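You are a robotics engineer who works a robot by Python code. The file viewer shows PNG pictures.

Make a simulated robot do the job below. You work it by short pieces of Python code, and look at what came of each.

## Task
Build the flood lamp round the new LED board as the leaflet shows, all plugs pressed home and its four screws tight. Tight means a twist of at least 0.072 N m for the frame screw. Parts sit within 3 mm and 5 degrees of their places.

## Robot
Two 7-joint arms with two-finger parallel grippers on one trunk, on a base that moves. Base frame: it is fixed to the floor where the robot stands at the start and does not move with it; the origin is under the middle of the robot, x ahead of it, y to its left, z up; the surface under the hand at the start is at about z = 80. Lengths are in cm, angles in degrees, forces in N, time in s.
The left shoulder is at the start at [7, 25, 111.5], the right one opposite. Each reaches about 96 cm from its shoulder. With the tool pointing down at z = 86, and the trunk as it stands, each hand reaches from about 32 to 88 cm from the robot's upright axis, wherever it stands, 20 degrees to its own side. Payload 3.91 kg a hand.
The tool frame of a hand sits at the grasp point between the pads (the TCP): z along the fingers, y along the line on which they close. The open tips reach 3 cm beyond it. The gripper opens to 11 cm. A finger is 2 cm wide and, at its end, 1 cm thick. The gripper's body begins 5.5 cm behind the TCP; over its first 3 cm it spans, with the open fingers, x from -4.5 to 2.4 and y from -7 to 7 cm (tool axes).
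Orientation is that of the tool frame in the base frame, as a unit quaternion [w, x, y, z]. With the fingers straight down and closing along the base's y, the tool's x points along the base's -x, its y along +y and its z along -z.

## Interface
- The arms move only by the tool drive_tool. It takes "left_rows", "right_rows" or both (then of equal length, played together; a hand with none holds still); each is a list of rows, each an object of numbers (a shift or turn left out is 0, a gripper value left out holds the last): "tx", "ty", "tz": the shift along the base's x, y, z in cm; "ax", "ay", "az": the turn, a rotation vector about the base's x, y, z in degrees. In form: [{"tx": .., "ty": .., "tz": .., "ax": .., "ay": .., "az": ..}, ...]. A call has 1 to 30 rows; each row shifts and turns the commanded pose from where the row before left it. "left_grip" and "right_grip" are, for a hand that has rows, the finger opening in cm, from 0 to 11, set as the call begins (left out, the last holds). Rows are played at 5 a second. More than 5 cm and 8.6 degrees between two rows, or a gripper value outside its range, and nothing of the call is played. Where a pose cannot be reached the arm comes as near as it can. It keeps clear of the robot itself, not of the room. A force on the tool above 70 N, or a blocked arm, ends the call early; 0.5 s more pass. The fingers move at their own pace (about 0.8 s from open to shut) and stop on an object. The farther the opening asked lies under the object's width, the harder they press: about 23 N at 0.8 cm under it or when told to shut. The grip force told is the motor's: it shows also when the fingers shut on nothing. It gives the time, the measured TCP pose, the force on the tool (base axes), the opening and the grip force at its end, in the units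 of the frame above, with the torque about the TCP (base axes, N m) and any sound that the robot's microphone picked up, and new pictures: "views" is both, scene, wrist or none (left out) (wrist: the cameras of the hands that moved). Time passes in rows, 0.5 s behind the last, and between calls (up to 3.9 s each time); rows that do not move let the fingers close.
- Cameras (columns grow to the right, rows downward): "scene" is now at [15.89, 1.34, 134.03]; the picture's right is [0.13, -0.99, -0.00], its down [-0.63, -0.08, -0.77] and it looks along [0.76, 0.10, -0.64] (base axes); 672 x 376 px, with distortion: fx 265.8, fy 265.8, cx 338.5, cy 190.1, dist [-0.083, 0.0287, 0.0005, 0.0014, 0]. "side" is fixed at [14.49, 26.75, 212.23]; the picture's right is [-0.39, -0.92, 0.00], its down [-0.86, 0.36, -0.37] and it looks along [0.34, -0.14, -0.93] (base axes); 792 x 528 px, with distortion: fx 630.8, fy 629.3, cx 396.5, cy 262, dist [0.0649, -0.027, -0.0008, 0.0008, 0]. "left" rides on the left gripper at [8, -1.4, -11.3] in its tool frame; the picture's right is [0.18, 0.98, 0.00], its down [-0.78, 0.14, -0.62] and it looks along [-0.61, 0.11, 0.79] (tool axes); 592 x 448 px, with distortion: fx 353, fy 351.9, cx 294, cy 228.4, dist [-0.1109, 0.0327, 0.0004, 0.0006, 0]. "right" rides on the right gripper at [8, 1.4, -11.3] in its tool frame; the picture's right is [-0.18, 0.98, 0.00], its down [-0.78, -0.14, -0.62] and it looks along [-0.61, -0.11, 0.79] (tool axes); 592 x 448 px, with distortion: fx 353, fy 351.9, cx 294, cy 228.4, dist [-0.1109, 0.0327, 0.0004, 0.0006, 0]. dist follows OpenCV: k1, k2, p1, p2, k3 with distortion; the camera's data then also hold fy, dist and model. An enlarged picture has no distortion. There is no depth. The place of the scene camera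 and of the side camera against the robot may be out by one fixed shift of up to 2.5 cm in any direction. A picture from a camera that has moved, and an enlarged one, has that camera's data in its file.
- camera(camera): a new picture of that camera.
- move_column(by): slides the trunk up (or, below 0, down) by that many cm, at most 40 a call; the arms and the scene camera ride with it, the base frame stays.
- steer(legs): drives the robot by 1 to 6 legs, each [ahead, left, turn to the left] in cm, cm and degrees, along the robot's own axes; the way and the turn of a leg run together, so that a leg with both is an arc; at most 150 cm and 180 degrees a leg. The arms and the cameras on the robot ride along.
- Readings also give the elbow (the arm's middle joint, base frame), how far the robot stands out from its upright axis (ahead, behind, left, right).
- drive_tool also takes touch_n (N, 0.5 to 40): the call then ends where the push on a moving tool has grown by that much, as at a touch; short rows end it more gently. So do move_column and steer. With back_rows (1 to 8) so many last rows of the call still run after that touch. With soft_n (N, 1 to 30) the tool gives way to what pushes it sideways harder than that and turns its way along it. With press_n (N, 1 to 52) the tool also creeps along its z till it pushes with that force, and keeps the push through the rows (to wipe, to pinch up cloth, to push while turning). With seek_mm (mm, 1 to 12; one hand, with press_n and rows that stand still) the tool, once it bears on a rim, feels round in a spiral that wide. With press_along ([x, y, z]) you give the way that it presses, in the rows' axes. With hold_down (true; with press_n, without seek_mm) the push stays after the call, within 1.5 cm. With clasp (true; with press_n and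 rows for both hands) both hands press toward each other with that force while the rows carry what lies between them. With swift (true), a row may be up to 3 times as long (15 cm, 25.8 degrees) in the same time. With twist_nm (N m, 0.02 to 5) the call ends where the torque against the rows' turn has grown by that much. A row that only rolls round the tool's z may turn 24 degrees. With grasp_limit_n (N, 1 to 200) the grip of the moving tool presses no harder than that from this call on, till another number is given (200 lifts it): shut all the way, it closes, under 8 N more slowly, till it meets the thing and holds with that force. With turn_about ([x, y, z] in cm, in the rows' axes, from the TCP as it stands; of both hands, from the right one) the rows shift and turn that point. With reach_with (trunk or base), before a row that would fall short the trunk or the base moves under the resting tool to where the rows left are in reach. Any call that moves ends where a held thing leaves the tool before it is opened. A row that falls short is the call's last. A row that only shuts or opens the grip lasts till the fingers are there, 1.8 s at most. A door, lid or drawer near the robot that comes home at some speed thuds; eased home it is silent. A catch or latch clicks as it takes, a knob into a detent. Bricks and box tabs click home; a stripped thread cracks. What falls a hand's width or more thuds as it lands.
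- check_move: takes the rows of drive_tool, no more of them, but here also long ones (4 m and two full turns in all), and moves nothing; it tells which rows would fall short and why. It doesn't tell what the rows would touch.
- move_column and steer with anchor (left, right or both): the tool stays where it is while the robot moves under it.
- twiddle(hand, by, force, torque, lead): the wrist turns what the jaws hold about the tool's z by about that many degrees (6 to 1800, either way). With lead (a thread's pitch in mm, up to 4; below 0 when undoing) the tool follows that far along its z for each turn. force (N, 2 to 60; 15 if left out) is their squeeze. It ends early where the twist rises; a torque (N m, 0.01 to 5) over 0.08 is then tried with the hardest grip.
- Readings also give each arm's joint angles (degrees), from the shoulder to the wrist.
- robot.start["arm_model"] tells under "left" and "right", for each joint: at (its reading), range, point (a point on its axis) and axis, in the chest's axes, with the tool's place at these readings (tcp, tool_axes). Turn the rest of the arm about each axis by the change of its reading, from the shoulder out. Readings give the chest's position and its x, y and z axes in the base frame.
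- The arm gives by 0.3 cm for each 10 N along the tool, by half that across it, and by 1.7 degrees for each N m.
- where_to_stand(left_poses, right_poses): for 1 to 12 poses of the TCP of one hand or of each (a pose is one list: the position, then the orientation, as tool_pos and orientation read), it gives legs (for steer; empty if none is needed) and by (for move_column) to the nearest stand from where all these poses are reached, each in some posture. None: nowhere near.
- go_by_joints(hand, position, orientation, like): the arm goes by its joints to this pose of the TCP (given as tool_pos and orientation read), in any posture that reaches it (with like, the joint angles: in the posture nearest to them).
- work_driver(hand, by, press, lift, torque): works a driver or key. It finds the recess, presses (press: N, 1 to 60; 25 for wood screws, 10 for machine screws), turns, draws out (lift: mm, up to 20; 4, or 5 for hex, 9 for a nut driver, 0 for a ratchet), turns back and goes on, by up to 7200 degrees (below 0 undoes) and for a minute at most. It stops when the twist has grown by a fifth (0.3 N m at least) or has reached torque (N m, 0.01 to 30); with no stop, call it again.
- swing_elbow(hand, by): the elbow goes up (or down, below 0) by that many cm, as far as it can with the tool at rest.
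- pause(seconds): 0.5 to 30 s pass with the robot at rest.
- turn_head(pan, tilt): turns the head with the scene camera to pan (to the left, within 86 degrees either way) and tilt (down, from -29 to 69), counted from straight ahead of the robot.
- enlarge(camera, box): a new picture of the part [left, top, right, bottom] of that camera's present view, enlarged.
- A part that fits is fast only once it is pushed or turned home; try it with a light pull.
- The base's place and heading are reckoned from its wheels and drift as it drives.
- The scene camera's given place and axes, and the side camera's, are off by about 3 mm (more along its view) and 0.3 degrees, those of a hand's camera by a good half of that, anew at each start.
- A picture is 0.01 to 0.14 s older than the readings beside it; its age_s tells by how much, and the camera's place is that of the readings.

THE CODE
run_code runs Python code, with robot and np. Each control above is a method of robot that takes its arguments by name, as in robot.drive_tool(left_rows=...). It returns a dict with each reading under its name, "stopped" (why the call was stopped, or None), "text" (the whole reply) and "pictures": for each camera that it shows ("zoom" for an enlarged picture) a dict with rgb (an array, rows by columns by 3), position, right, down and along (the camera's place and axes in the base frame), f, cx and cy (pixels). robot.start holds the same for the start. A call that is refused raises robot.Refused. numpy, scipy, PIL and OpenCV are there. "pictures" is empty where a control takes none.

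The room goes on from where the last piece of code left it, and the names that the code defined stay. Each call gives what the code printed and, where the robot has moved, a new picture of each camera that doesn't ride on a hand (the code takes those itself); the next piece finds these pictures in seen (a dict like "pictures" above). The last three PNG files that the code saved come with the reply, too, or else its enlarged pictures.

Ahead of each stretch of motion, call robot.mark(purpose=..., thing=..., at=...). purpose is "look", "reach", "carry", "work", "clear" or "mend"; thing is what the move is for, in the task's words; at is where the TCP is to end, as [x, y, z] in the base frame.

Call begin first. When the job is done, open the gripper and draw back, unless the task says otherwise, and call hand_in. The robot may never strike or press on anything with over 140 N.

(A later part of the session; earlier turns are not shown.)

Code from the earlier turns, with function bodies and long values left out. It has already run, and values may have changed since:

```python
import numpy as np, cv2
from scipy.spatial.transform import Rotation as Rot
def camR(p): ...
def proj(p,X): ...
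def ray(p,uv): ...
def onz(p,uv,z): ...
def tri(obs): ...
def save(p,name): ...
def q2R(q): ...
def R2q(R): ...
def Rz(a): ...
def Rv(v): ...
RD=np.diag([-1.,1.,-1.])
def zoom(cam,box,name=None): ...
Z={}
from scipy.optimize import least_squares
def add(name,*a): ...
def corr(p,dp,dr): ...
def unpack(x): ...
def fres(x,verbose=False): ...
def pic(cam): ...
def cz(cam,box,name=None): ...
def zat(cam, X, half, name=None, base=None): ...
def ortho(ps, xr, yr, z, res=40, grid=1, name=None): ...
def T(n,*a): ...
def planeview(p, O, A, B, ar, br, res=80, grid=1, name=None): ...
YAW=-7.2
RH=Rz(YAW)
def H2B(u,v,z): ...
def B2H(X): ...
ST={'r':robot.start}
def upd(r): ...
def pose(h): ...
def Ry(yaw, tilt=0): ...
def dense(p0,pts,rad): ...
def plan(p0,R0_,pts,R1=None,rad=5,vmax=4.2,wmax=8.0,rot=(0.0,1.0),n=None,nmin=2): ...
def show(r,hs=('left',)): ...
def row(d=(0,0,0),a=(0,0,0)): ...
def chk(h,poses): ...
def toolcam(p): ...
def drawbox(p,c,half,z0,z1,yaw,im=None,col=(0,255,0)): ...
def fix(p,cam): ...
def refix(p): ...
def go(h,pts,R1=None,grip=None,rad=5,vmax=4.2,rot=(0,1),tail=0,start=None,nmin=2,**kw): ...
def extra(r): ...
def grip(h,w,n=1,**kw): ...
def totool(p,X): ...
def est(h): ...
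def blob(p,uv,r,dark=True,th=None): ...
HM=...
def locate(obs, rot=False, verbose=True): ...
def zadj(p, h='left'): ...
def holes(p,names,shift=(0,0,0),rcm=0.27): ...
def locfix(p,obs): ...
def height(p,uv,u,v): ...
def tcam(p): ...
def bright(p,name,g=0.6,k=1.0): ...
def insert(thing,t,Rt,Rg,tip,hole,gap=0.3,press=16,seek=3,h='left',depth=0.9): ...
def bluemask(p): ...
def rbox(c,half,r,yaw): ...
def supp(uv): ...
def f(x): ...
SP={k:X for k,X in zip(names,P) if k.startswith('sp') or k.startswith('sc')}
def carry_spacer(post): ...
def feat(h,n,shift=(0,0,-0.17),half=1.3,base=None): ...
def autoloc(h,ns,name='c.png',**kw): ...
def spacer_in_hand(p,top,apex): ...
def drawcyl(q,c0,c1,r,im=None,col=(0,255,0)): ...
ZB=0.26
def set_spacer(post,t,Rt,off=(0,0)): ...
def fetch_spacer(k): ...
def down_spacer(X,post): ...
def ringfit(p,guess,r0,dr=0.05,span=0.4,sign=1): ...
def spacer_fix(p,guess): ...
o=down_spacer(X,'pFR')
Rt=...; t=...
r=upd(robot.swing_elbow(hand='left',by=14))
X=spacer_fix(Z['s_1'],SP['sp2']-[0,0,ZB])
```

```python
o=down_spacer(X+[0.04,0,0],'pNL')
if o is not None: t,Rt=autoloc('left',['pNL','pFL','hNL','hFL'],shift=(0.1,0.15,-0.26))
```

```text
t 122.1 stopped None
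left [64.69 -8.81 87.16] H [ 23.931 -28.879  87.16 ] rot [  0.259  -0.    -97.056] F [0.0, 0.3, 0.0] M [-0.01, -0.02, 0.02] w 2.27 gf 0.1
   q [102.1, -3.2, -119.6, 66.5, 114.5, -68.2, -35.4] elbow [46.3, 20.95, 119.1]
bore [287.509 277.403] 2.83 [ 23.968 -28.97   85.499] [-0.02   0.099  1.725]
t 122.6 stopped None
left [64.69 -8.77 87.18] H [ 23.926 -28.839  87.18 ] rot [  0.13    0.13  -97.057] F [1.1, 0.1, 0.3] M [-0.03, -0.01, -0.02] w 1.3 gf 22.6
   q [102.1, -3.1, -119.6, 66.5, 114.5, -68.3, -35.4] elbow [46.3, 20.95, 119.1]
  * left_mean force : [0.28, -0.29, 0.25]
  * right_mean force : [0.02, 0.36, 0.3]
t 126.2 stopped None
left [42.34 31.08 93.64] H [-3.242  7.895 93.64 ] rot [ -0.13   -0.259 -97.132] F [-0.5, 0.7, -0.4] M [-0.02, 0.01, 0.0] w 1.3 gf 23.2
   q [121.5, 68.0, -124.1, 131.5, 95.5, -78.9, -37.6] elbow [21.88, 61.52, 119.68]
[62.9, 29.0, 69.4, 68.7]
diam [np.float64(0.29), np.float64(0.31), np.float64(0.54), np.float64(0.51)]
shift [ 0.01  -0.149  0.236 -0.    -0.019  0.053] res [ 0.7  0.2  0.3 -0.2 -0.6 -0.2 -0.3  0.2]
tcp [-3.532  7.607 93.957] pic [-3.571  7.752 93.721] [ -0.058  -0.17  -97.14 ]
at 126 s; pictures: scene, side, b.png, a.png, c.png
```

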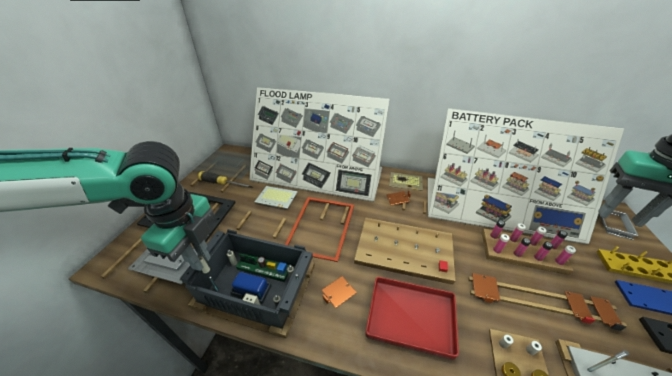

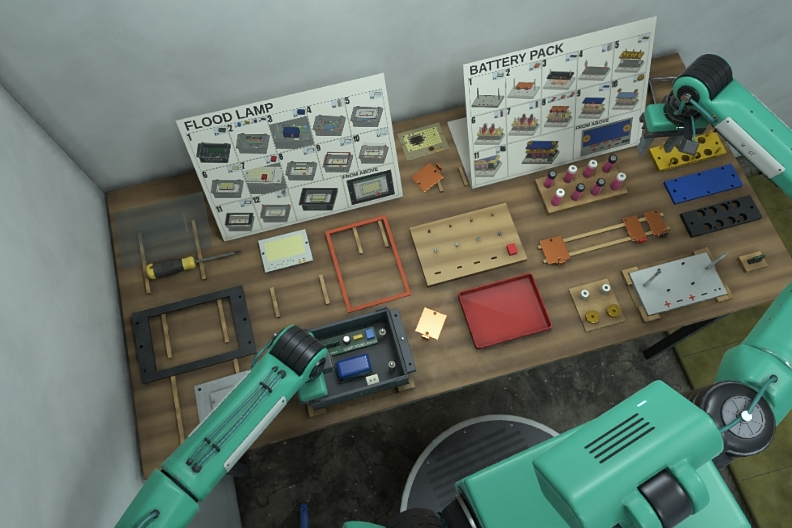

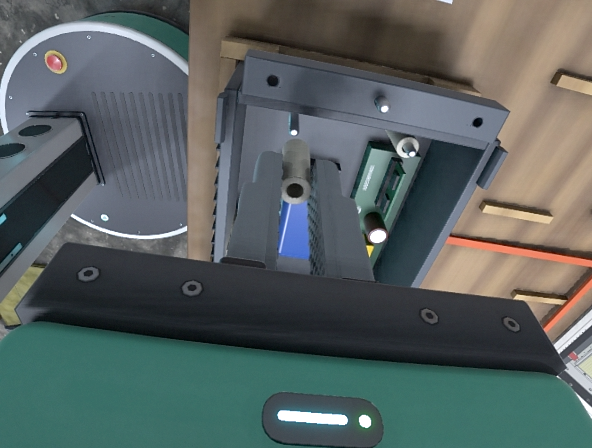

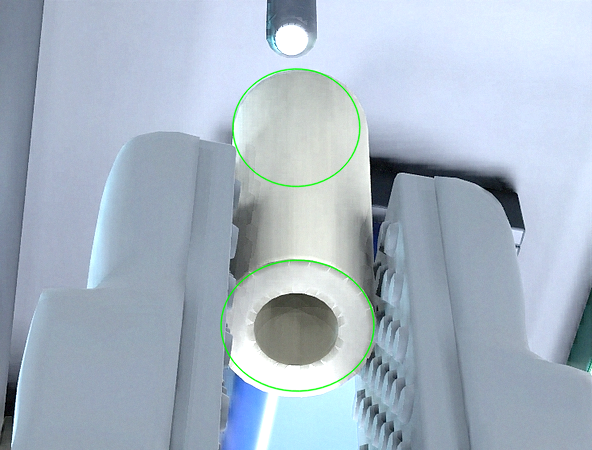

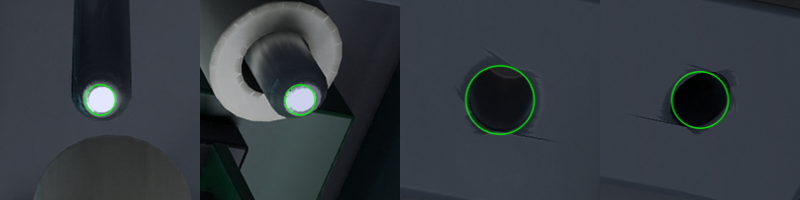

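```python
r=set_spacer('pNL',t,Rt,off=(-0.02,0.04)); print(r['stands out'])
data=[('plFL','sPl',(150.5,234),'hPl',(272.5,74)),('plNL','sPl',(184,438),'hPl',(123,218)),('pinL','sPl',(225,307),'hPl',(230,128)),('pinR','sPl',(504,225),'hPl',(431.5,171)),
('pdFL','sPl',(216,256),'hPl',(273,102)),('pdNL','sPl',(233,369),'hPl',(196,183)),('pdFR','sPl',(511,171),'hPl',(484,144)),('pdNR','sPl',(531,282),'hPl',(412,232)),
('plcFL','sPl',(118.5,214),'hPl',(273,53)),('plcNL','sPl',(160,474),'hPl',(81,236)),('plcNR','sPl',(646,333),'hPl',(441,321))]
for d in data:
    X,res=T(*d); print(d[0],X,B2H(X),res)
Z['hPl2']=cz('scene',[125,232,205,290],'a.png'); Z['lPl']=pic('left'); save(Z['lPl'],'b.png')
```

```text
t 130.7 stopped stopped in row 19 (left hand): the force on the tool changed by as much as was asked; the commanded pose now lies on the row's line, as far along as the tool got
left [42.07 31.11 86.32] H [-3.514  7.891 86.32 ] rot [ -0.13   -0.259 -97.132] F [0.3, -1.2, -0.1] M [-0.03, 0.03, 0.0] w 1.3 gf 23.3
   q [111.9, 66.9, -127.0, 130.7, 85.4, -71.6, -35.3] elbow [23.4, 61.06, 117.05]
  * stopped in row 19 (left hand) : the force on the tool changed by as much as was asked; the commanded pose now lies on the row's line, as far along as the tool got
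expected z 86.58999999999999
[63.0, 29.0, 69.2, 68.7]
plFL [51.832 53.803 80.749] [ 3.327 31.629 80.749] [0.025 0.025]
plNL [44.725 54.741 80.767] [-3.842 31.668 80.767] [0.022 0.022]
pinL [47.949 51.777 82.596] [-0.272 29.132 82.596] [0.012 0.012]
pinR [46.645 42.064 83.438] [-0.347 19.332 83.438] [0.019 0.019]
pdFL [49.882 51.737 81.804] [ 1.651 29.335 81.804] [0.071 0.071]
pdNL [46.113 52.371 81.495] [-2.167 29.492 81.495] [0.019 0.019]
pdFR [48.454 41.344 82.789] [ 1.538 18.844 82.789] [0.034 0.034]
pdNR [44.683 41.967 82.462] [-2.282 18.99  82.462] [0.024 0.024]
plcFL [52.954 54.662 80.629] [ 4.333 32.622 80.629] [0.044 0.044]
plcNL [43.904 55.88  80.619] [-4.798 32.696 80.619] [0.05 0.05]
plcNR [41.609 38.947 82.204] [-4.953 15.608 82.204] [0.008 0.008]
at 131 s; pictures: scene, side, a.png, b.png
```

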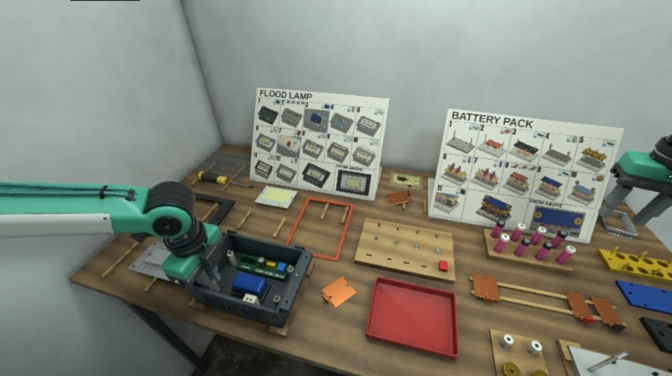

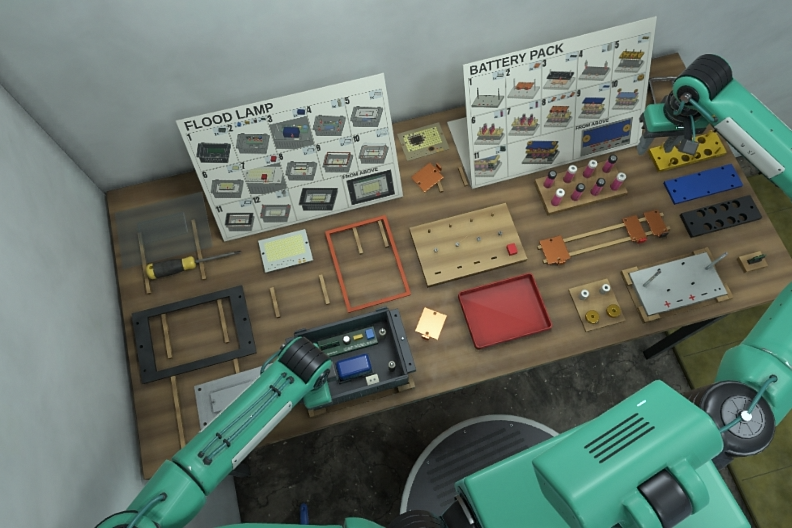

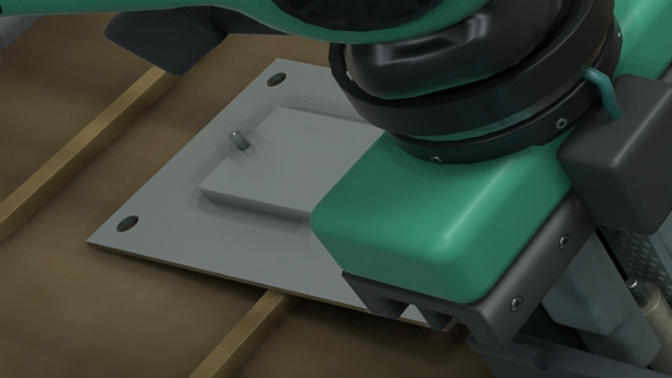

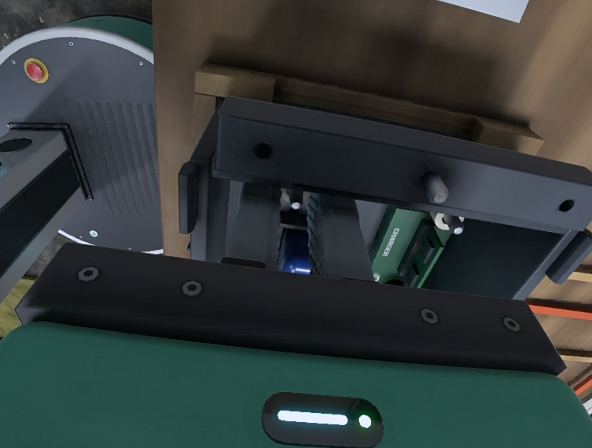

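```python
AM=robot.start['arm_model']
def fk(h,q,full=False):
    m=AM[h]; R=np.eye(3); t=np.zeros(3); pts=[]
    for i in range(7):
        pt=np.array(m['point'][i]); ax=np.array(m['axis'][i]); ax=ax/np.linalg.norm(ax)
        pts.append(R@pt+t); Ri=Rv(ax*(q[i]-m['at'][i])); t=R@(pt-Ri@pt)+t; R=R@Ri
    Cp=np.array(ST['r']['chest position']); CR=np.array(ST['r']['chest axes']).T
    tcp=Cp+CR@(R@np.array(m['tcp'])+t); Rt=CR@R@np.array(m['tool_axes']).T
    if full: return tcp,Rt,[Cp+CR@p for p in pts]
    return tcp,Rt
q=ST['r']['left_joint angles']; a,b,pts=fk('left',q,True); print(a,pts[3],Rot.from_matrix(b@RD.T).as_rotvec(degrees=True))
def ik(h,pos,R,q0,ez=None,w=0.002):
    lo,hi=np.array(AM[h]['range']).T
    def f(q):
        a,b,pts=fk(h,q,True); r=np.r_[a-pos,Rot.from_matrix(b@R.T).as_rotvec(degrees=True)*0.3,(q-q0)*w]
        return r if ez is None else np.r_[r,(pts[3][2]-ez)*0.05]
    s=least_squares(f,np.clip(q0,lo+1,hi-1),bounds=(lo,hi)); return s.x,np.abs(s.fun[:6]).max(),fk(h,s.x,True)[2][3]
plc=H2B(-0.3,24.15,81.42)
for ez in(110,120,128,133,138):
    for z in(95,84.2):
        qq,e,el=ik('left',np.r_[plc[:2],z],Ry(YAW-90.4,5.2),np.array(q),ez); print(ez,z,np.round(qq),round(e,2),el,'v',round(B2H(el)[1],1))
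```

```text
[41.797 31.035 86.536] [ 23.352  61.09  117.182] [  0.053  -0.351 -97.103]
110 95 [ 84.  83. -80. 111.  95. -92. -69.] 0.0 [ 14.107  64.332 111.464] v 37.3
110 84.2 [ 85.  81. -98. 110.  90. -76. -70.] 0.0 [ 14.871  64.178 110.955] v 37.3
120 95 [ 143.   78. -147.  111.  103.  -81.  -71.] 0.0 [ 14.088  63.767 118.58 ] v 36.8
120 84.2 [ 127.   76. -147.  110.   97.  -66.  -71.] 0.01 [ 16.637  63.442 117.098] v 36.8
128 95 [ 143.   78. -147.  111.  103.  -81.  -71.] 0.02 [ 14.14   63.748 118.635] v 36.8
128 84.2 [ 127.   76. -147.  110.   97.  -66.  -71.] 0.02 [ 16.678  63.428 117.123] v 36.8
133 95 [ 143.   77. -147.  111.  103.  -81.  -71.] 0.04 [ 14.171  63.736 118.668] v 36.8
133 84.2 [ 127.   76. -147.  109.   97.  -66.  -71.] 0.03 [ 16.703  63.42  117.139] v 36.8
138 95 [ 143.   77. -147.  111.  103.  -81.  -71.] 0.05 [ 14.203  63.724 118.702] v 36.8
138 84.2 [ 127.   76. -147.  109.   97.  -66.  -71.] 0.04 [ 16.729  63.411 117.155] v 36.8
at 131 s; pictures: none, as the robot has not moved
```

```python
led=np.array([74.7,27.3,84.0])
for dz in(0,10,15,20):
    for nm,pp,Rg in(('hover',np.r_[plc[:2],95],Ry(YAW-90)),('plate',np.r_[plc[:2],84.2],Ry(YAW-90.4,5.2)),('led',led,Ry(YAW-90)),('red',H2B(14,-40,85),Ry(YAW))):
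        qq,e,el=ik('left',pp-[0,0,dz],Rg,np.array(q)); print(dz,nm,np.round(qq),round(e,2),el+[0,0,dz],'v',round(B2H(el)[1],1))
for ez in(100,95,90):
    for z in(95,84.2):
        qq,e,el=ik('left',np.r_[plc[:2],z],Ry(YAW-90.4,5.2),np.array([80,60,-80,120,80,-90,-40.]),ez); print(ez,z,np.round(qq),round(e,2),el,'v',round(B2H(el)[1],1))
a=cz('side',[200,400,560,528],'a.png')
```

```text
0 hover [ 121.   81. -121.  113.   94.  -88.  -66.] 0.0 [ 14.552  64.105 115.287] v 37.2
0 plate [ 111.   80. -128.  110.   93.  -71.  -70.] 0.0 [ 15.637  63.973 113.948] v 37.2
0 led [  93.   29. -113.   61.  103.  -73.  -68.] 0.0 [ 42.716  42.951 113.211] v 19.7
0 red [  98.  -11. -113.   73.  106.  -69.   73.] 0.0 [ 45.537  15.276 116.764] v -7.4
10 hover [ 113.   79. -128.  112.   88.  -74.  -65.] 0.0 [ 16.071  63.85  124.374] v 37.1
10 plate [ 100.   74. -132.  104.   90.  -56.  -70.] 0.0 [ 19.606  62.922 122.769] v 36.6
10 led [  84.   26. -113.   54.  101.  -66.  -70.] 0.0 [ 43.436  40.902 117.487] v 17.8
10 red [  86.  -12. -114.   68.   95.  -67.   73.] 0.0 [ 45.513  14.607 118.403] v -8.1
15 hover [ 108.   76. -131.  110.   86.  -66.  -64.] 0.0 [ 17.766  63.437 128.984] v 36.9
15 plate [  93.   70. -132.  100.   90.  -49.  -70.] 0.0 [ 22.068  62.02  126.415] v 36.1
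15 led [  79.   24. -113.   48.  101.  -63.  -73.] 0.0 [ 43.601  39.205 119.233] v 16.1
15 red [  80.  -13. -115.   63.   91.  -65.   71.] 0.0 [ 44.755  13.984 119.357] v -8.8
20 hover [ 102.   73. -133.  107.   84.  -59.  -63.] 0.0 [ 19.989  62.776 133.299] v 36.5
20 plate [  86.   66. -132.   95.   90.  -43.  -70.] 0.0 [ 24.472  60.863 129.373] v 35.2
20 led [  74.   20. -112.   40.  101.  -61.  -77.] 0.0 [ 43.529  36.795 120.627] v 13.7
20 red [  74.  -15. -116.   57.   88.  -64.   69.] 0.0 [ 43.493  13.023 120.553] v -9.9
100 95 [  30.   70.  -14.  111.   84. -110.  -69.] 0.0 [ 15.888  62.232 100.372] v 35.5
100 84.2 [ 21.  72. -23. 110.  79. -93. -72.] 0.0 [ 13.43   62.764 100.468] v 35.7
95 95 [  28.   65.   -9.  111.   81. -115.  -70.] 0.01 [16.661 61.111 97.723] v 34.5
95 84.2 [  15.   64.  -11.  110.   73. -102.  -74.] 0.0 [13.455 60.818 95.349] v 33.8
90 95 [  28.   65.   -8.  111.   81. -115.  -70.] 0.03 [16.648 61.093 97.67 ] v 34.5
90 84.2 [  13.   56.   -2.  110.   66. -111.  -77.] 0.0 [14.048 57.944 90.36 ] v 31.0
at 131 s; pictures: a.png
```

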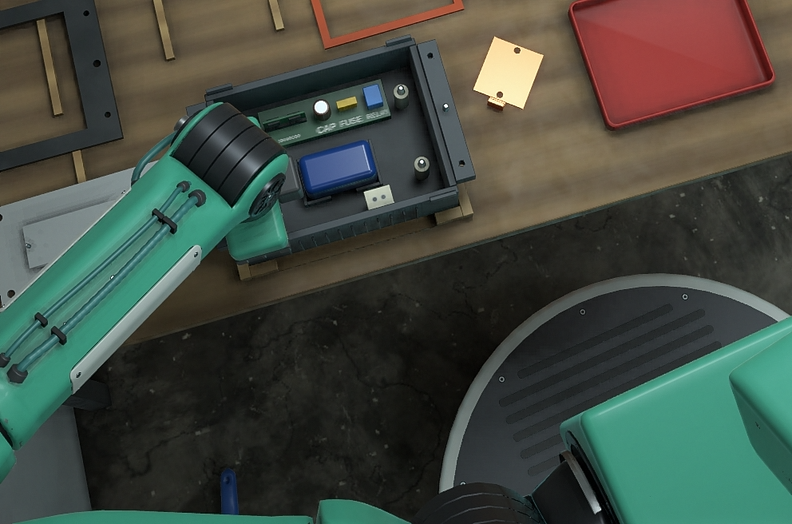

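```python
p0,R_=est('left'); tgt=np.r_[p0[:2],95.0]
robot.mark(purpose='clear',thing='spacer',at=tgt.tolist())
rows=[row(),row((0,0,0.4))]+plan(p0+[0,0,0.4],R_,[tgt],None,vmax=3)
r=upd(robot.drive_tool(left_rows=rows,left_grip=2.3)); show(r)
robot.mark(purpose='reach',thing='heat plate',at=(tgt+[0,-6,0]).tolist())
r=upd(robot.steer(legs=[[0,-6,0]])); show(r,('left','right')); extra(r); print(r['robot x, y, heading'],r['stands out'])
print({k:v for k,v in robot.camera(camera='side')['pictures']['side'].items() if k!='rgb'})
save(pic('left'),'a.png')
Z['sPl3']=cz('side',[175,350,307,438],'b.png')
```

```text
t 132.6 stopped None
left [42.16 30.96 95.07] H [-3.405  7.754 95.07 ] rot [ -0.     -0.259 -97.218] F [-0.1, -0.6, 0.0] M [0.03, -0.02, 0.02] w 2.3 gf 0.1
   q [118.0, 69.3, -117.4, 131.6, 96.4, -82.7, -37.6] elbow [21.3, 61.97, 118.47]
t 134.2 stopped None
left [42.   25.06 94.97] H [-2.825  1.88  94.97 ] rot [ -0.     -0.13  -97.057] F [-0.3, 1.1, -0.1] M [0.02, 0.02, 0.0] w 2.3 gf 0.1
   q [117.9, 69.2, -117.4, 131.6, 96.4, -82.7, -37.5] elbow [21.35, 55.9, 118.61]
right [ 57.94 -56.07 100.96] H [ 23.158 -76.612 100.96 ] rot [  0.      0.    -18.416] F [-0.7, 0.2, 0.4] M [0.0, -0.04, 0.04] w 4.35 gf 0.0
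   q [92.3, 69.1, -80.8, 90.8, -89.0, 101.2, -139.7] elbow [23.03, -68.18, 112.73]
[-0.03, -5.73, -0.0] [62.9, 29.0, 69.6, 68.6]
{'position': array([ 14.49,  26.75, 212.23]), 'right': array([-0.391, -0.92 ,  0.   ]), 'down': array([-0.857,  0.364, -0.365]), 'along': array([ 0.336, -0.143, -0.931]), 'f': 630.8, 'cx': 396.5, 'cy': 262.0, 'fy': 629.3, 'dist': array([ 0.065, -0.027, -0.001,  0.001,  0.   ]), 'model': 'radial', 'age_s': 0.032}
at 134 s; pictures: scene, side, a.png, b.png
```

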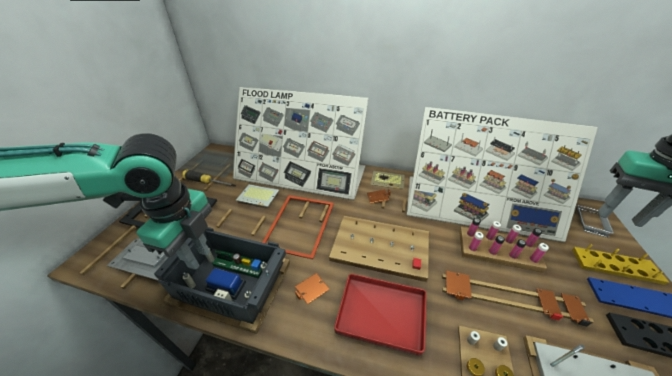

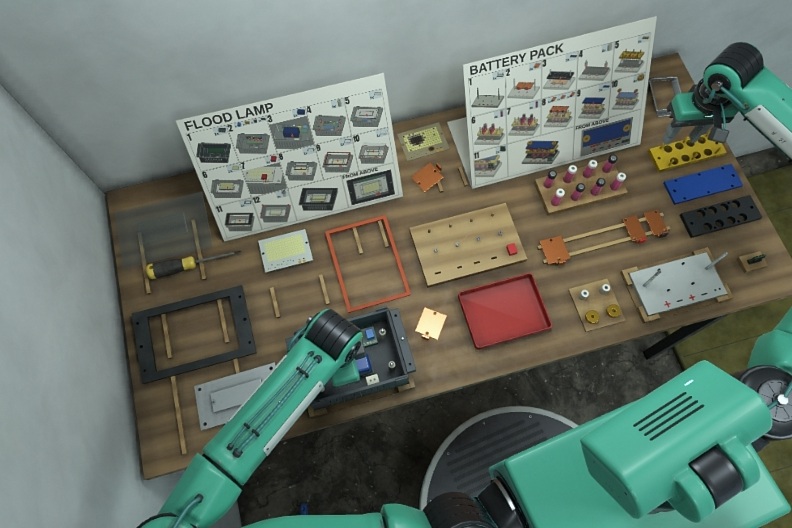

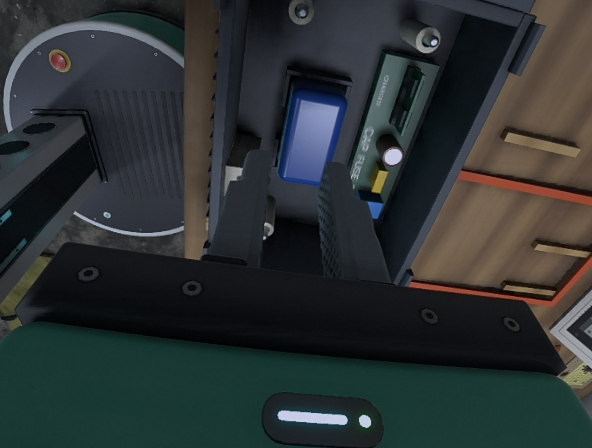

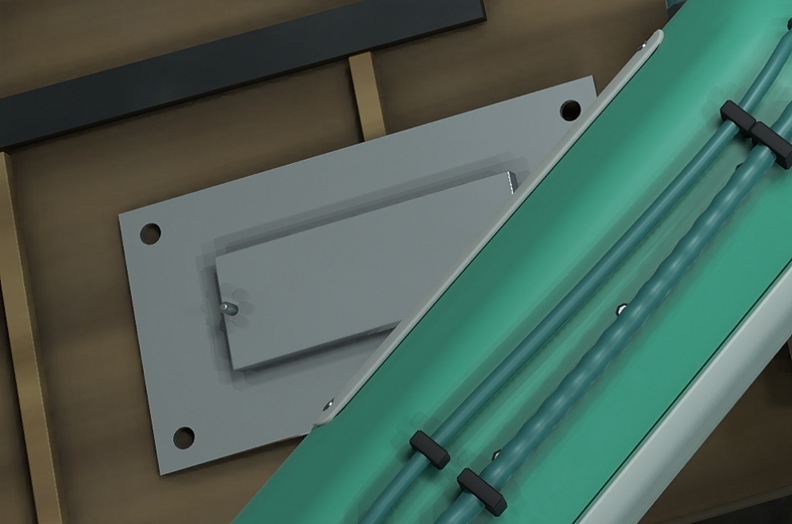

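```python
t,Rt=autoloc('left',['pNL','pFL'],shift=(0,0,-0.26))
Rg=Ry(YAW-90.45,5.2); tgt=plc-[0,0,ZB]-Rg@np.array([0,0,11.0])
robot.mark(purpose='reach',thing='heat plate',at=tgt.tolist())
r=go('left',[np.r_[tgt[:2],95.2],tgt],Rg,grip=5.4,rad=6); print(r['stands out'])
Z['p1']=zadj(pic('left')); bright(Z['p1'],'a.png',0.8)
```

```text
diam [np.float64(0.46), np.float64(0.34)]
shift [ 0.32   0.086 -0.068 -0.005 -0.05  -1.8  ] res [ 0.9 -5.2 -1.   5.4]
tcp [-2.957  1.903 94.938] pic [-3.027  1.82  95.006] [ -0.1    -0.091 -98.948]
t 137.0 stopped None
left [47.59 47.76 92.1 ] H [-0.124 25.102 92.1  ] rot [ -4.285  -3.766 -97.645] F [0.9, -0.3, 0.5] M [-0.02, -0.03, 0.01] w 5.43 gf 0.0
   q [111.6, 85.7, -113.8, 103.8, 95.9, -86.4, -80.2] elbow [11.98, 58.68, 112.68]
[62.9, 29.0, 71.4, 68.6]
at 137 s; pictures: scene, side, c.png, a.png
```

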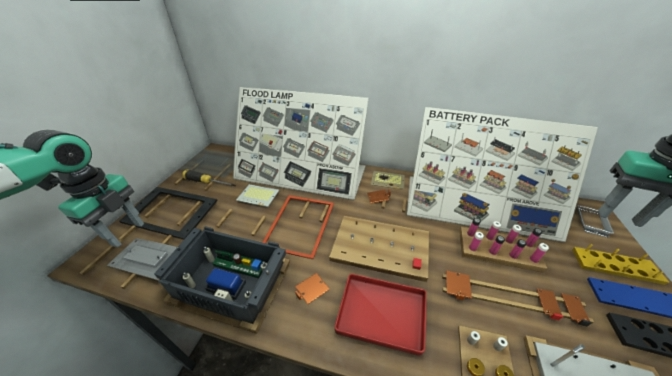

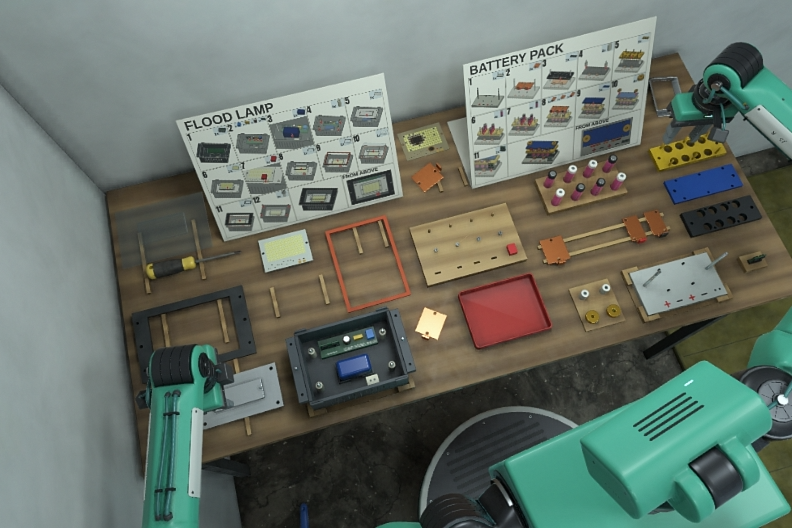

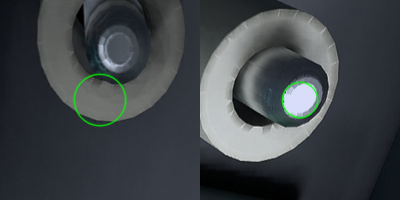

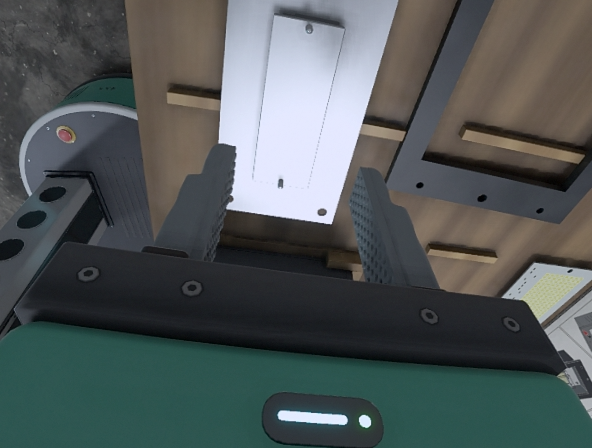

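```python
Z['p2']=zadj(cz('left',[255,0,365,83])); bright(Z['p2'],'a.png',1.0)
Z['p3']=zadj(cz('left',[215,135,345,235])); bright(Z['p3'],'b.png',1.0)
Z['hPl3']=cz('scene',[100,230,180,285],'c.png')
```

```text
at 137 s; pictures: a.png, b.png, c.png
```

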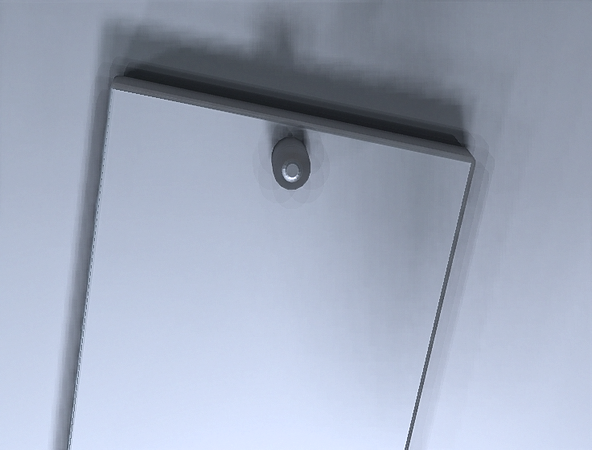

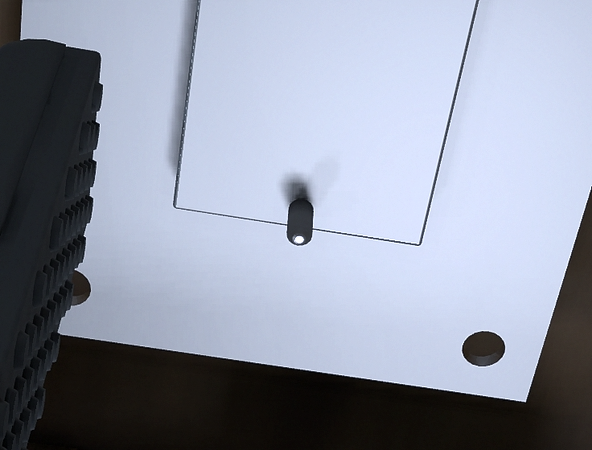

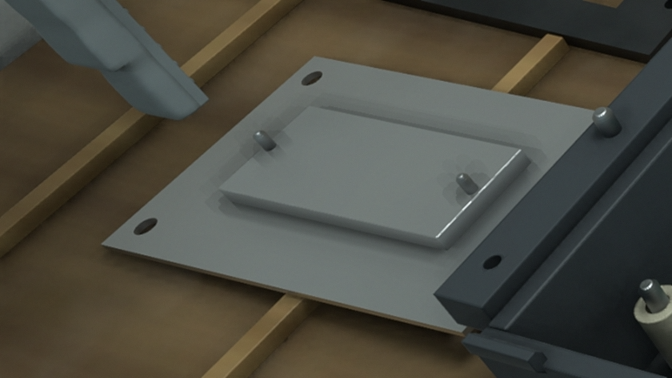

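```python
def plate_pts(d):
    a,b,hp,pv,ph,A,B=d
    return {'hFL':(3.57,7.57,0),'hNL':(-3.57,7.57,0),'hFR':(3.57,-7.57,0),'hNR':(-3.57,-7.57,0),'pinL':(0,pv,ph),'pinR':(0,-pv,ph),
    'dFL':(a,b,hp),'dNL':(-a,b,hp),'dFR':(a,-b,hp),'dNR':(-a,-b,hp),'cFL':(A,B,0),'cNL':(-A,B,0),'cFR':(A,-B,0),'cNR':(-A,-B,0)}
po=[('sPl','hFL',(150.5,234)),('sPl','hNL',(184,438)),('sPl','hFR',(570,111)),('sPl','hNR',(612,312)),('sPl','pinL',(225,307)),('sPl','pinR',(504,225)),('sPl','dFL',(216,256)),('sPl','dNL',(233,368)),('sPl','dFR',(510,171)),('sPl','dNR',(531,282)),
('sPl','cFL',(118.5,214)),('sPl','cNL',(160,474)),('sPl','cNR',(646,333)),('sPl','cFR',(592.5,75)),
('hPl','hFL',(272.5,74)),('hPl','hNL',(123,218)),('hPl','pinL',(230,128)),('hPl','pinR',(431.5,171)),('hPl','dFL',(273,102)),('hPl','dNL',(196,183)),('hPl','dFR',(484,144)),('hPl','dNR',(412,232)),('hPl','cFL',(273,53)),('hPl','cNL',(81,236)),
('p2','pinL',(291,171)),('p2','dNL',(111,88)),('p2','dFL',(474,161)),('p3','pinR',(299,239)),('p3','dNR',(174,208)),('p3','dFR',(421,245)),('p3','hFR',(483.5,348.5)),('p3','cFR',(526,402))]
def f(x):
    M=plate_pts(x[6:13]); R=RH@Rv(x[3:6]); r=[]
    for k,n,uv in po:
        p=Z[k]
        if k[0]=='p': p=corr(p,x[13:16],x[16:19])
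        if k[0]=='h': p=corr(p,x[19:22],np.zeros(3))
        r+=list(proj(p,x[:3]+R@np.array(M[n]))-uv)
    return np.r_[r,x[13:16]/0.5,x[16:19]/0.15,x[19:22]/0.1]
s=least_squares(f,np.r_[plc,-5.2,0,-0.4,1.9,5.3,0.8,4.92,1.6,4.57,8.57,np.zeros(9)],loss='soft_l1'); x=s.x; print(x,np.round(s.fun,1))
PLD=x[6:13]; PLc=x[:3]-x[13:16]; PLR=Rv(-x[16:19])@RH@Rv(x[3:6]); print('plate in hand-reading frame',PLc,totool(Z['p2'],PLc),Rot.from_matrix(Z['p2']['Rt'].T@PLR@Rz(-90)@RD).as_rotvec(degrees=True))
```

```text
[47.318 46.801 81.335 -4.792 -0.089 -0.417  1.963  5.238  0.757  4.926  1.627  4.576  8.563  0.12  -0.221  0.104 -0.026 -0.031 -0.118  0.04  -0.032
 -0.009] [ 0.   0.1 -0.2 -0.7  0.8  0.1  0.2 -0.5 -0.6 -0.3 -0.2 -0.2 -0.8  0.9  1.2  1.  -1.2 -0.1 -0.  -0.1 -0.1  0.1  0.4  0.8  0.3 -0.9  0.   0.4 -0.2
  0.3  0.6  0.1 -0.7  0.5  0.   0.6  2.2 -0.1 -2.3 -0.9  1.6  1.2 -1.3 -0.7  0.2 -0.7  0.1 -0.4  0.2  0.1 -0.1 -1.1 -0.2  0.7  0.5 -0.1  0.4 -0.3
 -0.8  0.1 -0.2  0.6  0.2 -0.1  0.2 -0.4  0.2 -0.2 -0.2 -0.8  0.4 -0.3 -0.1]
plate in hand-reading frame [47.198 47.022 81.231] [ 0.26  -0.163 10.992] [-0.069  0.269 -0.277]
at 137 s; pictures: none, as the robot has not moved
```

```python
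Rg=PLR@Rz(-90)@RD; p=Z['p2']
near=PLc-Rg@np.array([0,0,3.5])-[0.05,0,0]; dz=Rg@np.array([0,0,1.])
robot.mark(purpose='reach',thing='heat plate',at=(near+0.42*dz).tolist())
r=go('left',[near-2*dz,near],Rg,start=(p['tcp'],p['Rt']),vmax=2.0,rad=1.5)
r=upd(robot.drive_tool(left_rows=[row(0.12*dz)]*8+[row(-0.06*dz)],touch_n=2.5,back_rows=1)); show(r); extra(r)
Z['p4']=zadj(pic('left')); bright(Z['p4'],'a.png',0.8); print(totool(Z['p4'],PLc))
Z['p5']=zadj(cz('left',[220,0,400,136])); bright(Z['p5'],'b.png',1.0)
```

```text
t 138.7 stopped None
left [47.29 47.29 84.51] H [-0.363 24.598 84.51 ] rot [ -4.019  -4.019 -97.235] F [0.3, -0.4, 0.3] M [0.01, 0.0, -0.04] w 5.43 gf 0.1
   q [103.7, 84.7, -117.6, 103.6, 92.9, -74.7, -79.7] elbow [12.66, 58.71, 112.72]
t 140.8 stopped None
left [47.24 47.35 84.12] H [-0.42  24.651 84.12 ] rot [ -4.019  -4.019 -97.235] F [-0.3, 1.2, 1.5] M [0.02, -0.03, 0.01] w 5.43 gf 0.0
   q [103.1, 84.4, -117.8, 103.5, 92.7, -74.0, -79.6] elbow [12.73, 58.62, 112.37]
  * a touch in row 6; it went on from row 9 : 
[ 0.01  -0.05   2.884]
at 141 s; pictures: scene, side, a.png, b.png
```

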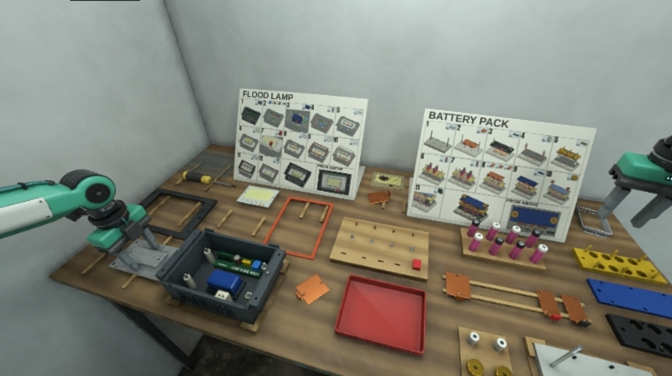

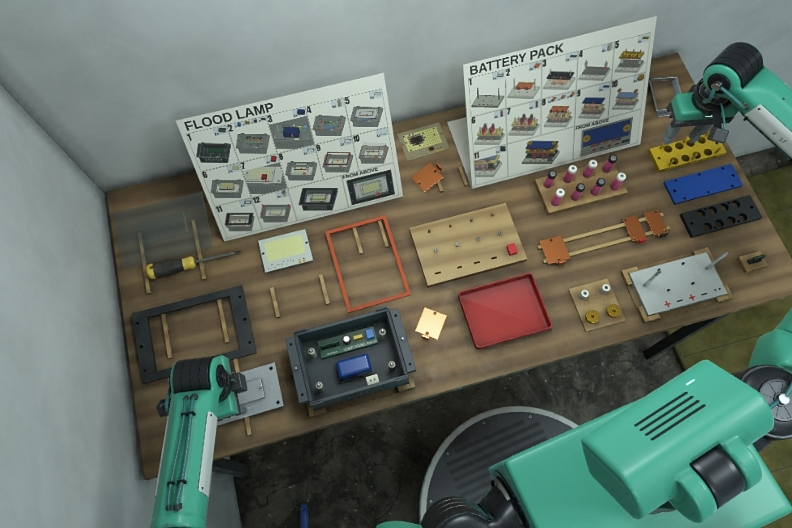

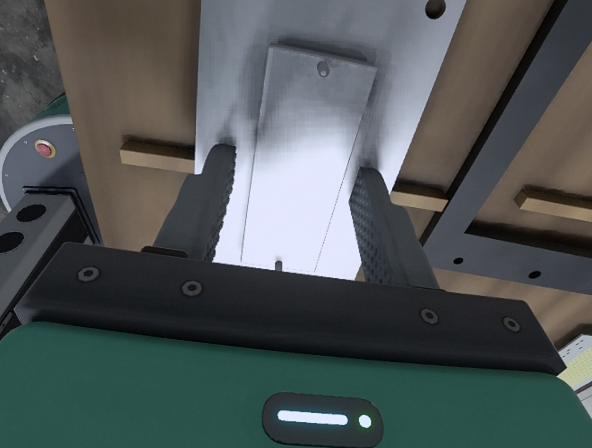

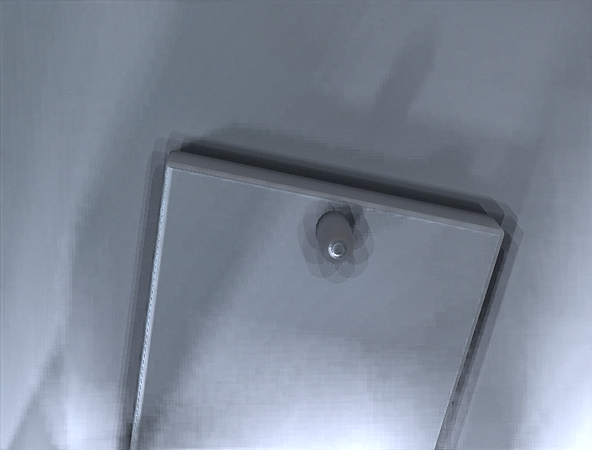

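```python
r=grip('left',0,2)
p0,_=est('left'); tgt=H2B(0.05,0.15,92.9)
robot.mark(purpose='carry',thing='heat plate',at=tgt.tolist())
r=go('left',[np.r_[p0[:2],94.8],np.r_[tgt[:2],94.8],tgt],Ry(YAW-90),rad=[5,1.7],rot=(0.04,0.5),vmax=3.2,tail=2)
Z['p6']=pic('left'); bright(Z['p6'],'a.png',0.8)
Z['sH9']=cz('side',[286,305,418,393],'b.png'); Z['hH9']=cz('scene',[150,215,300,330],'c.png')
```

```text
t 141.6 stopped None
left [47.21 47.36 84.13] H [-0.451 24.657 84.13 ] rot [ -4.019  -4.019 -97.235] F [-0.5, 0.0, -0.1] M [-0.02, -0.09, 0.01] w 3.93 gf 22.7
   q [103.1, 84.5, -117.7, 103.5, 92.7, -74.0, -79.6] elbow [12.73, 58.62, 112.37]
  * left_mean force : [-0.3, -0.07, 0.18]
  * right_mean force : [0.28, -0.15, -0.24]
t 145.7 stopped None
left [44.73 23.22 92.91] H [ 0.114  0.397 92.91 ] rot [  0.13    0.259 -97.542] F [0.4, -0.3, -1.2] M [-0.03, 0.01, -0.03] w 3.93 gf 23.0
   q [106.7, 64.8, -109.2, 127.8, 92.9, -82.6, -36.0] elbow [25.22, 54.5, 116.6]
  * left_mean force : [-0.2, 0.29, -2.17]
  * right_mean force : [0.05, 0.07, 0.1]
at 146 s; pictures: scene, side, a.png, b.png, c.png
```

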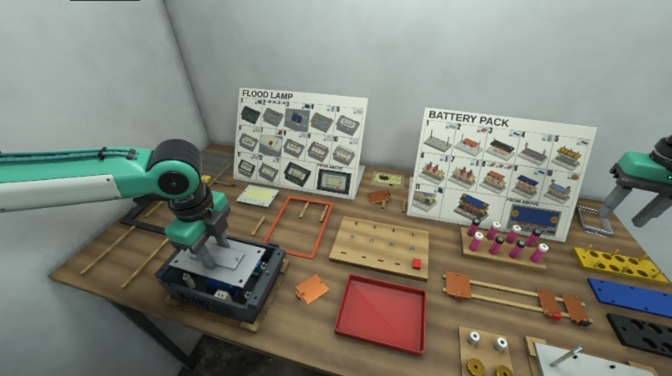

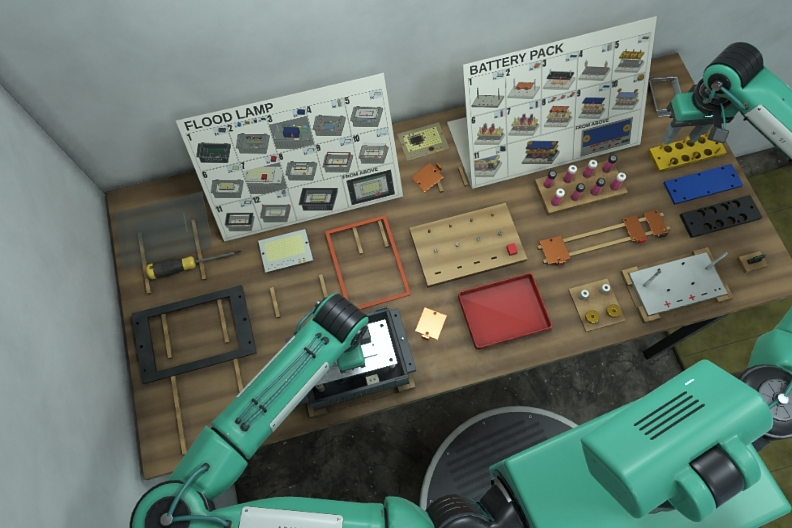

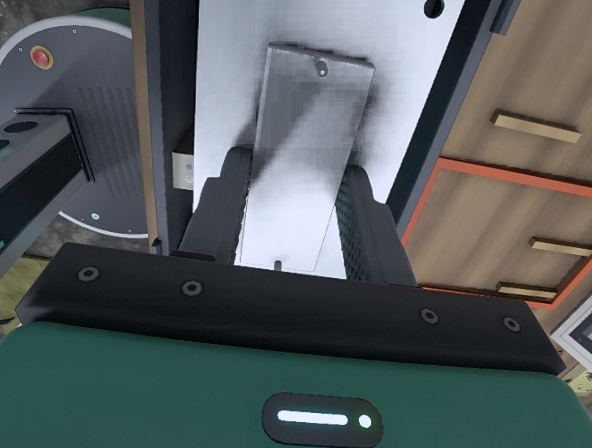

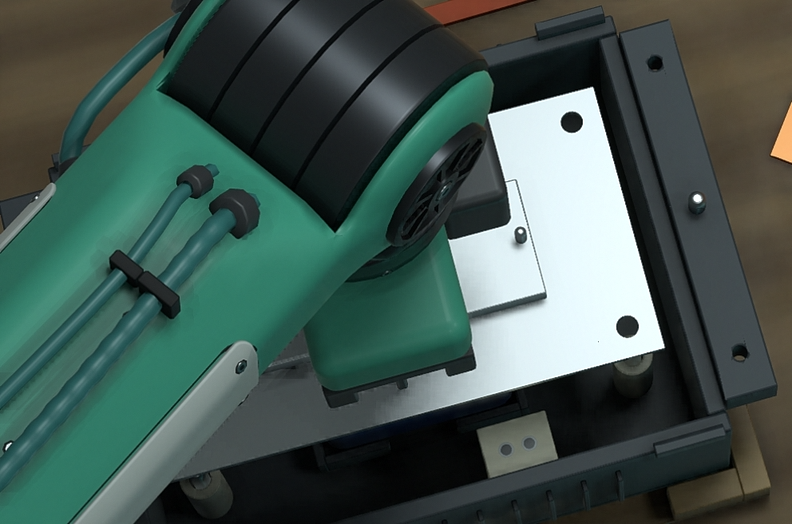

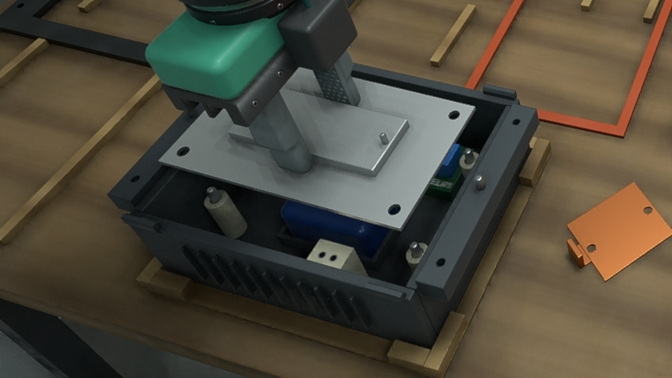

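```python
Z['hH10']=cz('scene',[200,238,300,312],'a.png'); Z['hH11']=cz('scene',[150,235,240,302],'b.png')
Z['p7']=cz('left',[255,0,455,152]); bright(Z['p7'],'c.png',1.0)
```

```text
at 146 s; pictures: a.png, b.png, c.png
```

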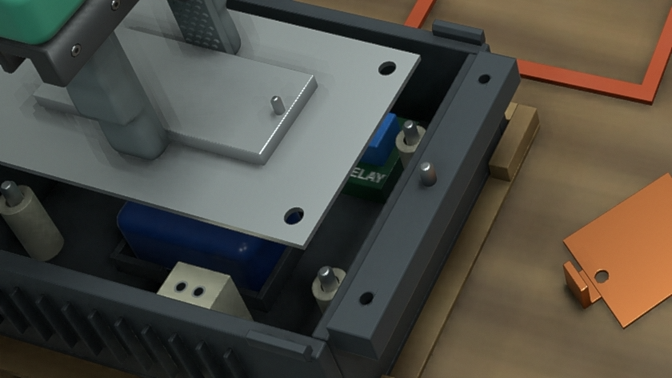

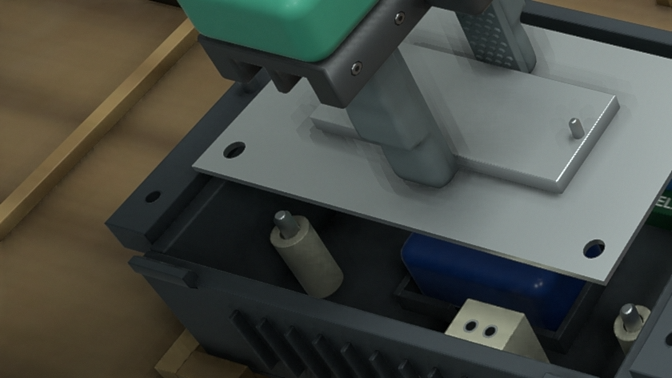

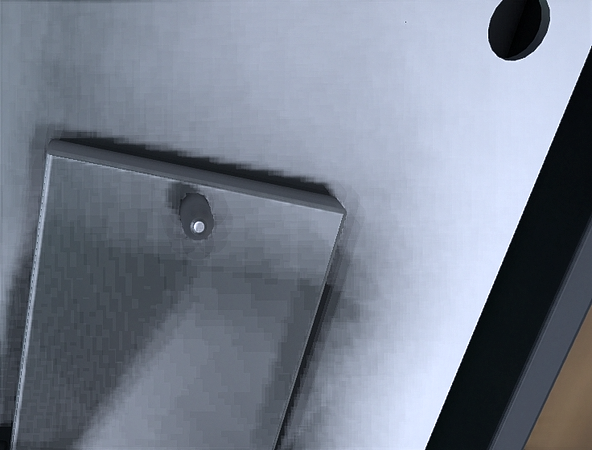

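```python
def relpose(M,hobs,oobs,x0,verbose=True):
    # housing marks and a held thing's marks in the same pictures -> the thing's pose in the housing's frame
    cams=sorted({Z[k]['cam'] for k,_,_ in hobs+oobs})
    def f(x):
        r=[]; cc={c:(x[6+6*i:9+6*i],x[9+6*i:12+6*i]) for i,c in enumerate(cams)}
        for k,n,uv in hobs: r+=list(proj(corr(Z[k],*cc[Z[k]['cam']]),H2B(*(HM[n] if isinstance(n,str) else n)))-uv)
        for k,n,uv in oobs: r+=list(proj(corr(Z[k],*cc[Z[k]['cam']]),H2B(*(x[:3]+Rv(x[3:6])@np.array(M[n] if isinstance(n,str) else n))))-uv)
        for c in cams: r+=list(cc[c][0]/0.3)+list(cc[c][1]/0.15)
        return np.array(r)
    s=least_squares(f,np.r_[x0,np.zeros(6*len(cams))],loss='soft_l1')
    J=s.jac; sd=np.sqrt(np.diag(np.linalg.inv(J.T@J)))[:6]*0.6
    if verbose: print('res',np.round(s.fun[:-6*len(cams)],1),'\npose',s.x[:6],'sd',sd,'\ncams',cams,s.x[6:])
    return s.x[:6]
M=plate_pts(PLD)
hobs=[('sH9','hFR',(655.5,63)),('sH9','hNR',(740,352.5)),('sH9','soc1',(506,449.5)),('sH9','soc2',(529,443)),('sH9','dR',(697,197.5)),
('hH10','hFR',(484.5,78.5)),('hH10','hNR',(366.5,298.5)),('hH10','soc1',(181,286.5)),('hH10','soc2',(198.5,292)),('hH10','pFR',(409,125)),('hH10','pNR',(325,271)),('hH10','dR',(426,166.5)),
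('hH11','hNL',(153,196.5)),('hH11','pNL',(280.5,215.5)),('hH11','soc1',(471,326)),('hH11','soc2',(490.5,331.5)),('hH11','pNR',(627.5,309))]
oobs=[('sH9','hFR',(571.5,122)),('sH9','hNR',(627,326.5)),('sH9','cFR',(593.5,87)),('sH9','cNR',(664.5,348.5)),('sH9','pinR',(520,232)),
('hH10','hFR',(387,68.5)),('hH10','hNR',(294,216)),('hH10','cFR',(420,54)),('hH10','cNR',(304,245)),('hH10','pinR',(275,99)),('hH11','hNL',(234,150)),('hH11','cNL',(192,166)),('hH11','hNR',(594,249)),('hH11','cNR',(605,281))]
x=relpose(M,hobs,oobs,[0,0,90,0,0,0])
q=tcam(Z['p7']); 
def f(y): return np.concatenate([proj(q,y[:3]+Rv(y[3:])@(RD.T@Rz(90))@np.array(M[n]))-uv for n,uv in [('pinL',(199,227)),('dNL',(47,153)),('dFL',(346,211)),('hFL',(519,26))]]+[y[3:5]*3])
s=least_squares(f,[0,0,3,0,0,0]); print('in hand',s.x,np.round(s.fun,1))
```

```text
res [-0.6 -0.1  0.1 -0.1 -0.3  0.3 -0.1  0.2  0.7  1.1  0.1 -0.1  0.3 -0.1 -0.1  0.5  0.1 -0.  -0.3 -1.1 -0.1 -0.7  0.5  1.1  0.1  0.5  0.3 -0.9 -0.1
  0.2 -0.3  0.1  0.3 -1.   0.3  0.4  0.3 -0.4 -0.6 -0.2  0.1 -0.9  0.  -0.1  0.1 -0.5  0.4 -0.1 -0.3  0.5 -0.9  1.  -0.2 -0.1  0.4 -0.2 -0.2  0.1
  0.5 -0.2 -0.9  0.5] 
pose [-0.046  0.128 90.191  0.091  0.06  -0.64 ] sd [0.014 0.013 0.029 0.144 0.251 0.076] 
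cams ['scene', 'side'] [-0.1    0.006 -0.088 -0.031 -0.068 -0.028 -0.021 -0.057  0.042 -0.003  0.033  0.048]
in hand [ 0.06   0.003  3.027  0.123 -0.042  0.194] [-0.5 -0.6  1.  -0.3 -0.3  2.3 -0.2 -1.2  0.4 -0.1]
at 146 s; pictures: none, as the robot has not moved
```

```python
p0,R_=est('left'); d=RH@np.array([0.0,-0.13,0])
robot.mark(purpose='carry',thing='heat plate',at=(p0+d+[0,0,-4.7]).tolist())
rows=plan(p0,R_,[p0+d+[0,0,-1.6],p0+d+[0,0,-3.4]],np.array([0,0,0.6]),rad=1,vmax=0.7,rot=(0,0.6))+[row((0,0,-0.2))]*10
r=upd(robot.drive_tool(left_rows=rows,touch_n=7,soft_n=4)); show(r); extra(r); print('went',est('left')[0]-p0)
Z['hH12']=cz('scene',[160,235,300,320],'a.png'); Z['sH12']=cz('side',[286,305,418,393],'b.png')
```

```text
t 149.9 stopped stopped in row 18 (left hand): the force on the tool changed by as much as was asked; the commanded pose now lies on the row's line, as far along as the tool got
left [44.74 23.1  88.09] H [ 0.139  0.279 88.09 ] rot [  0.388  -0.129 -96.809] F [-0.1, 0.8, -0.6] M [-0.1, -0.05, -0.01] w 3.93 gf 23.1
   q [100.9, 64.2, -111.2, 127.4, 86.4, -78.0, -33.9] elbow [25.85, 54.07, 114.76]
  * stopped in row 18 (left hand) : the force on the tool changed by as much as was asked; the commanded pose now lies on the row's line, as far along as the tool got
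went [-0.002 -0.118 -4.926]
at 150 s; pictures: scene, side, a.png, b.png
```

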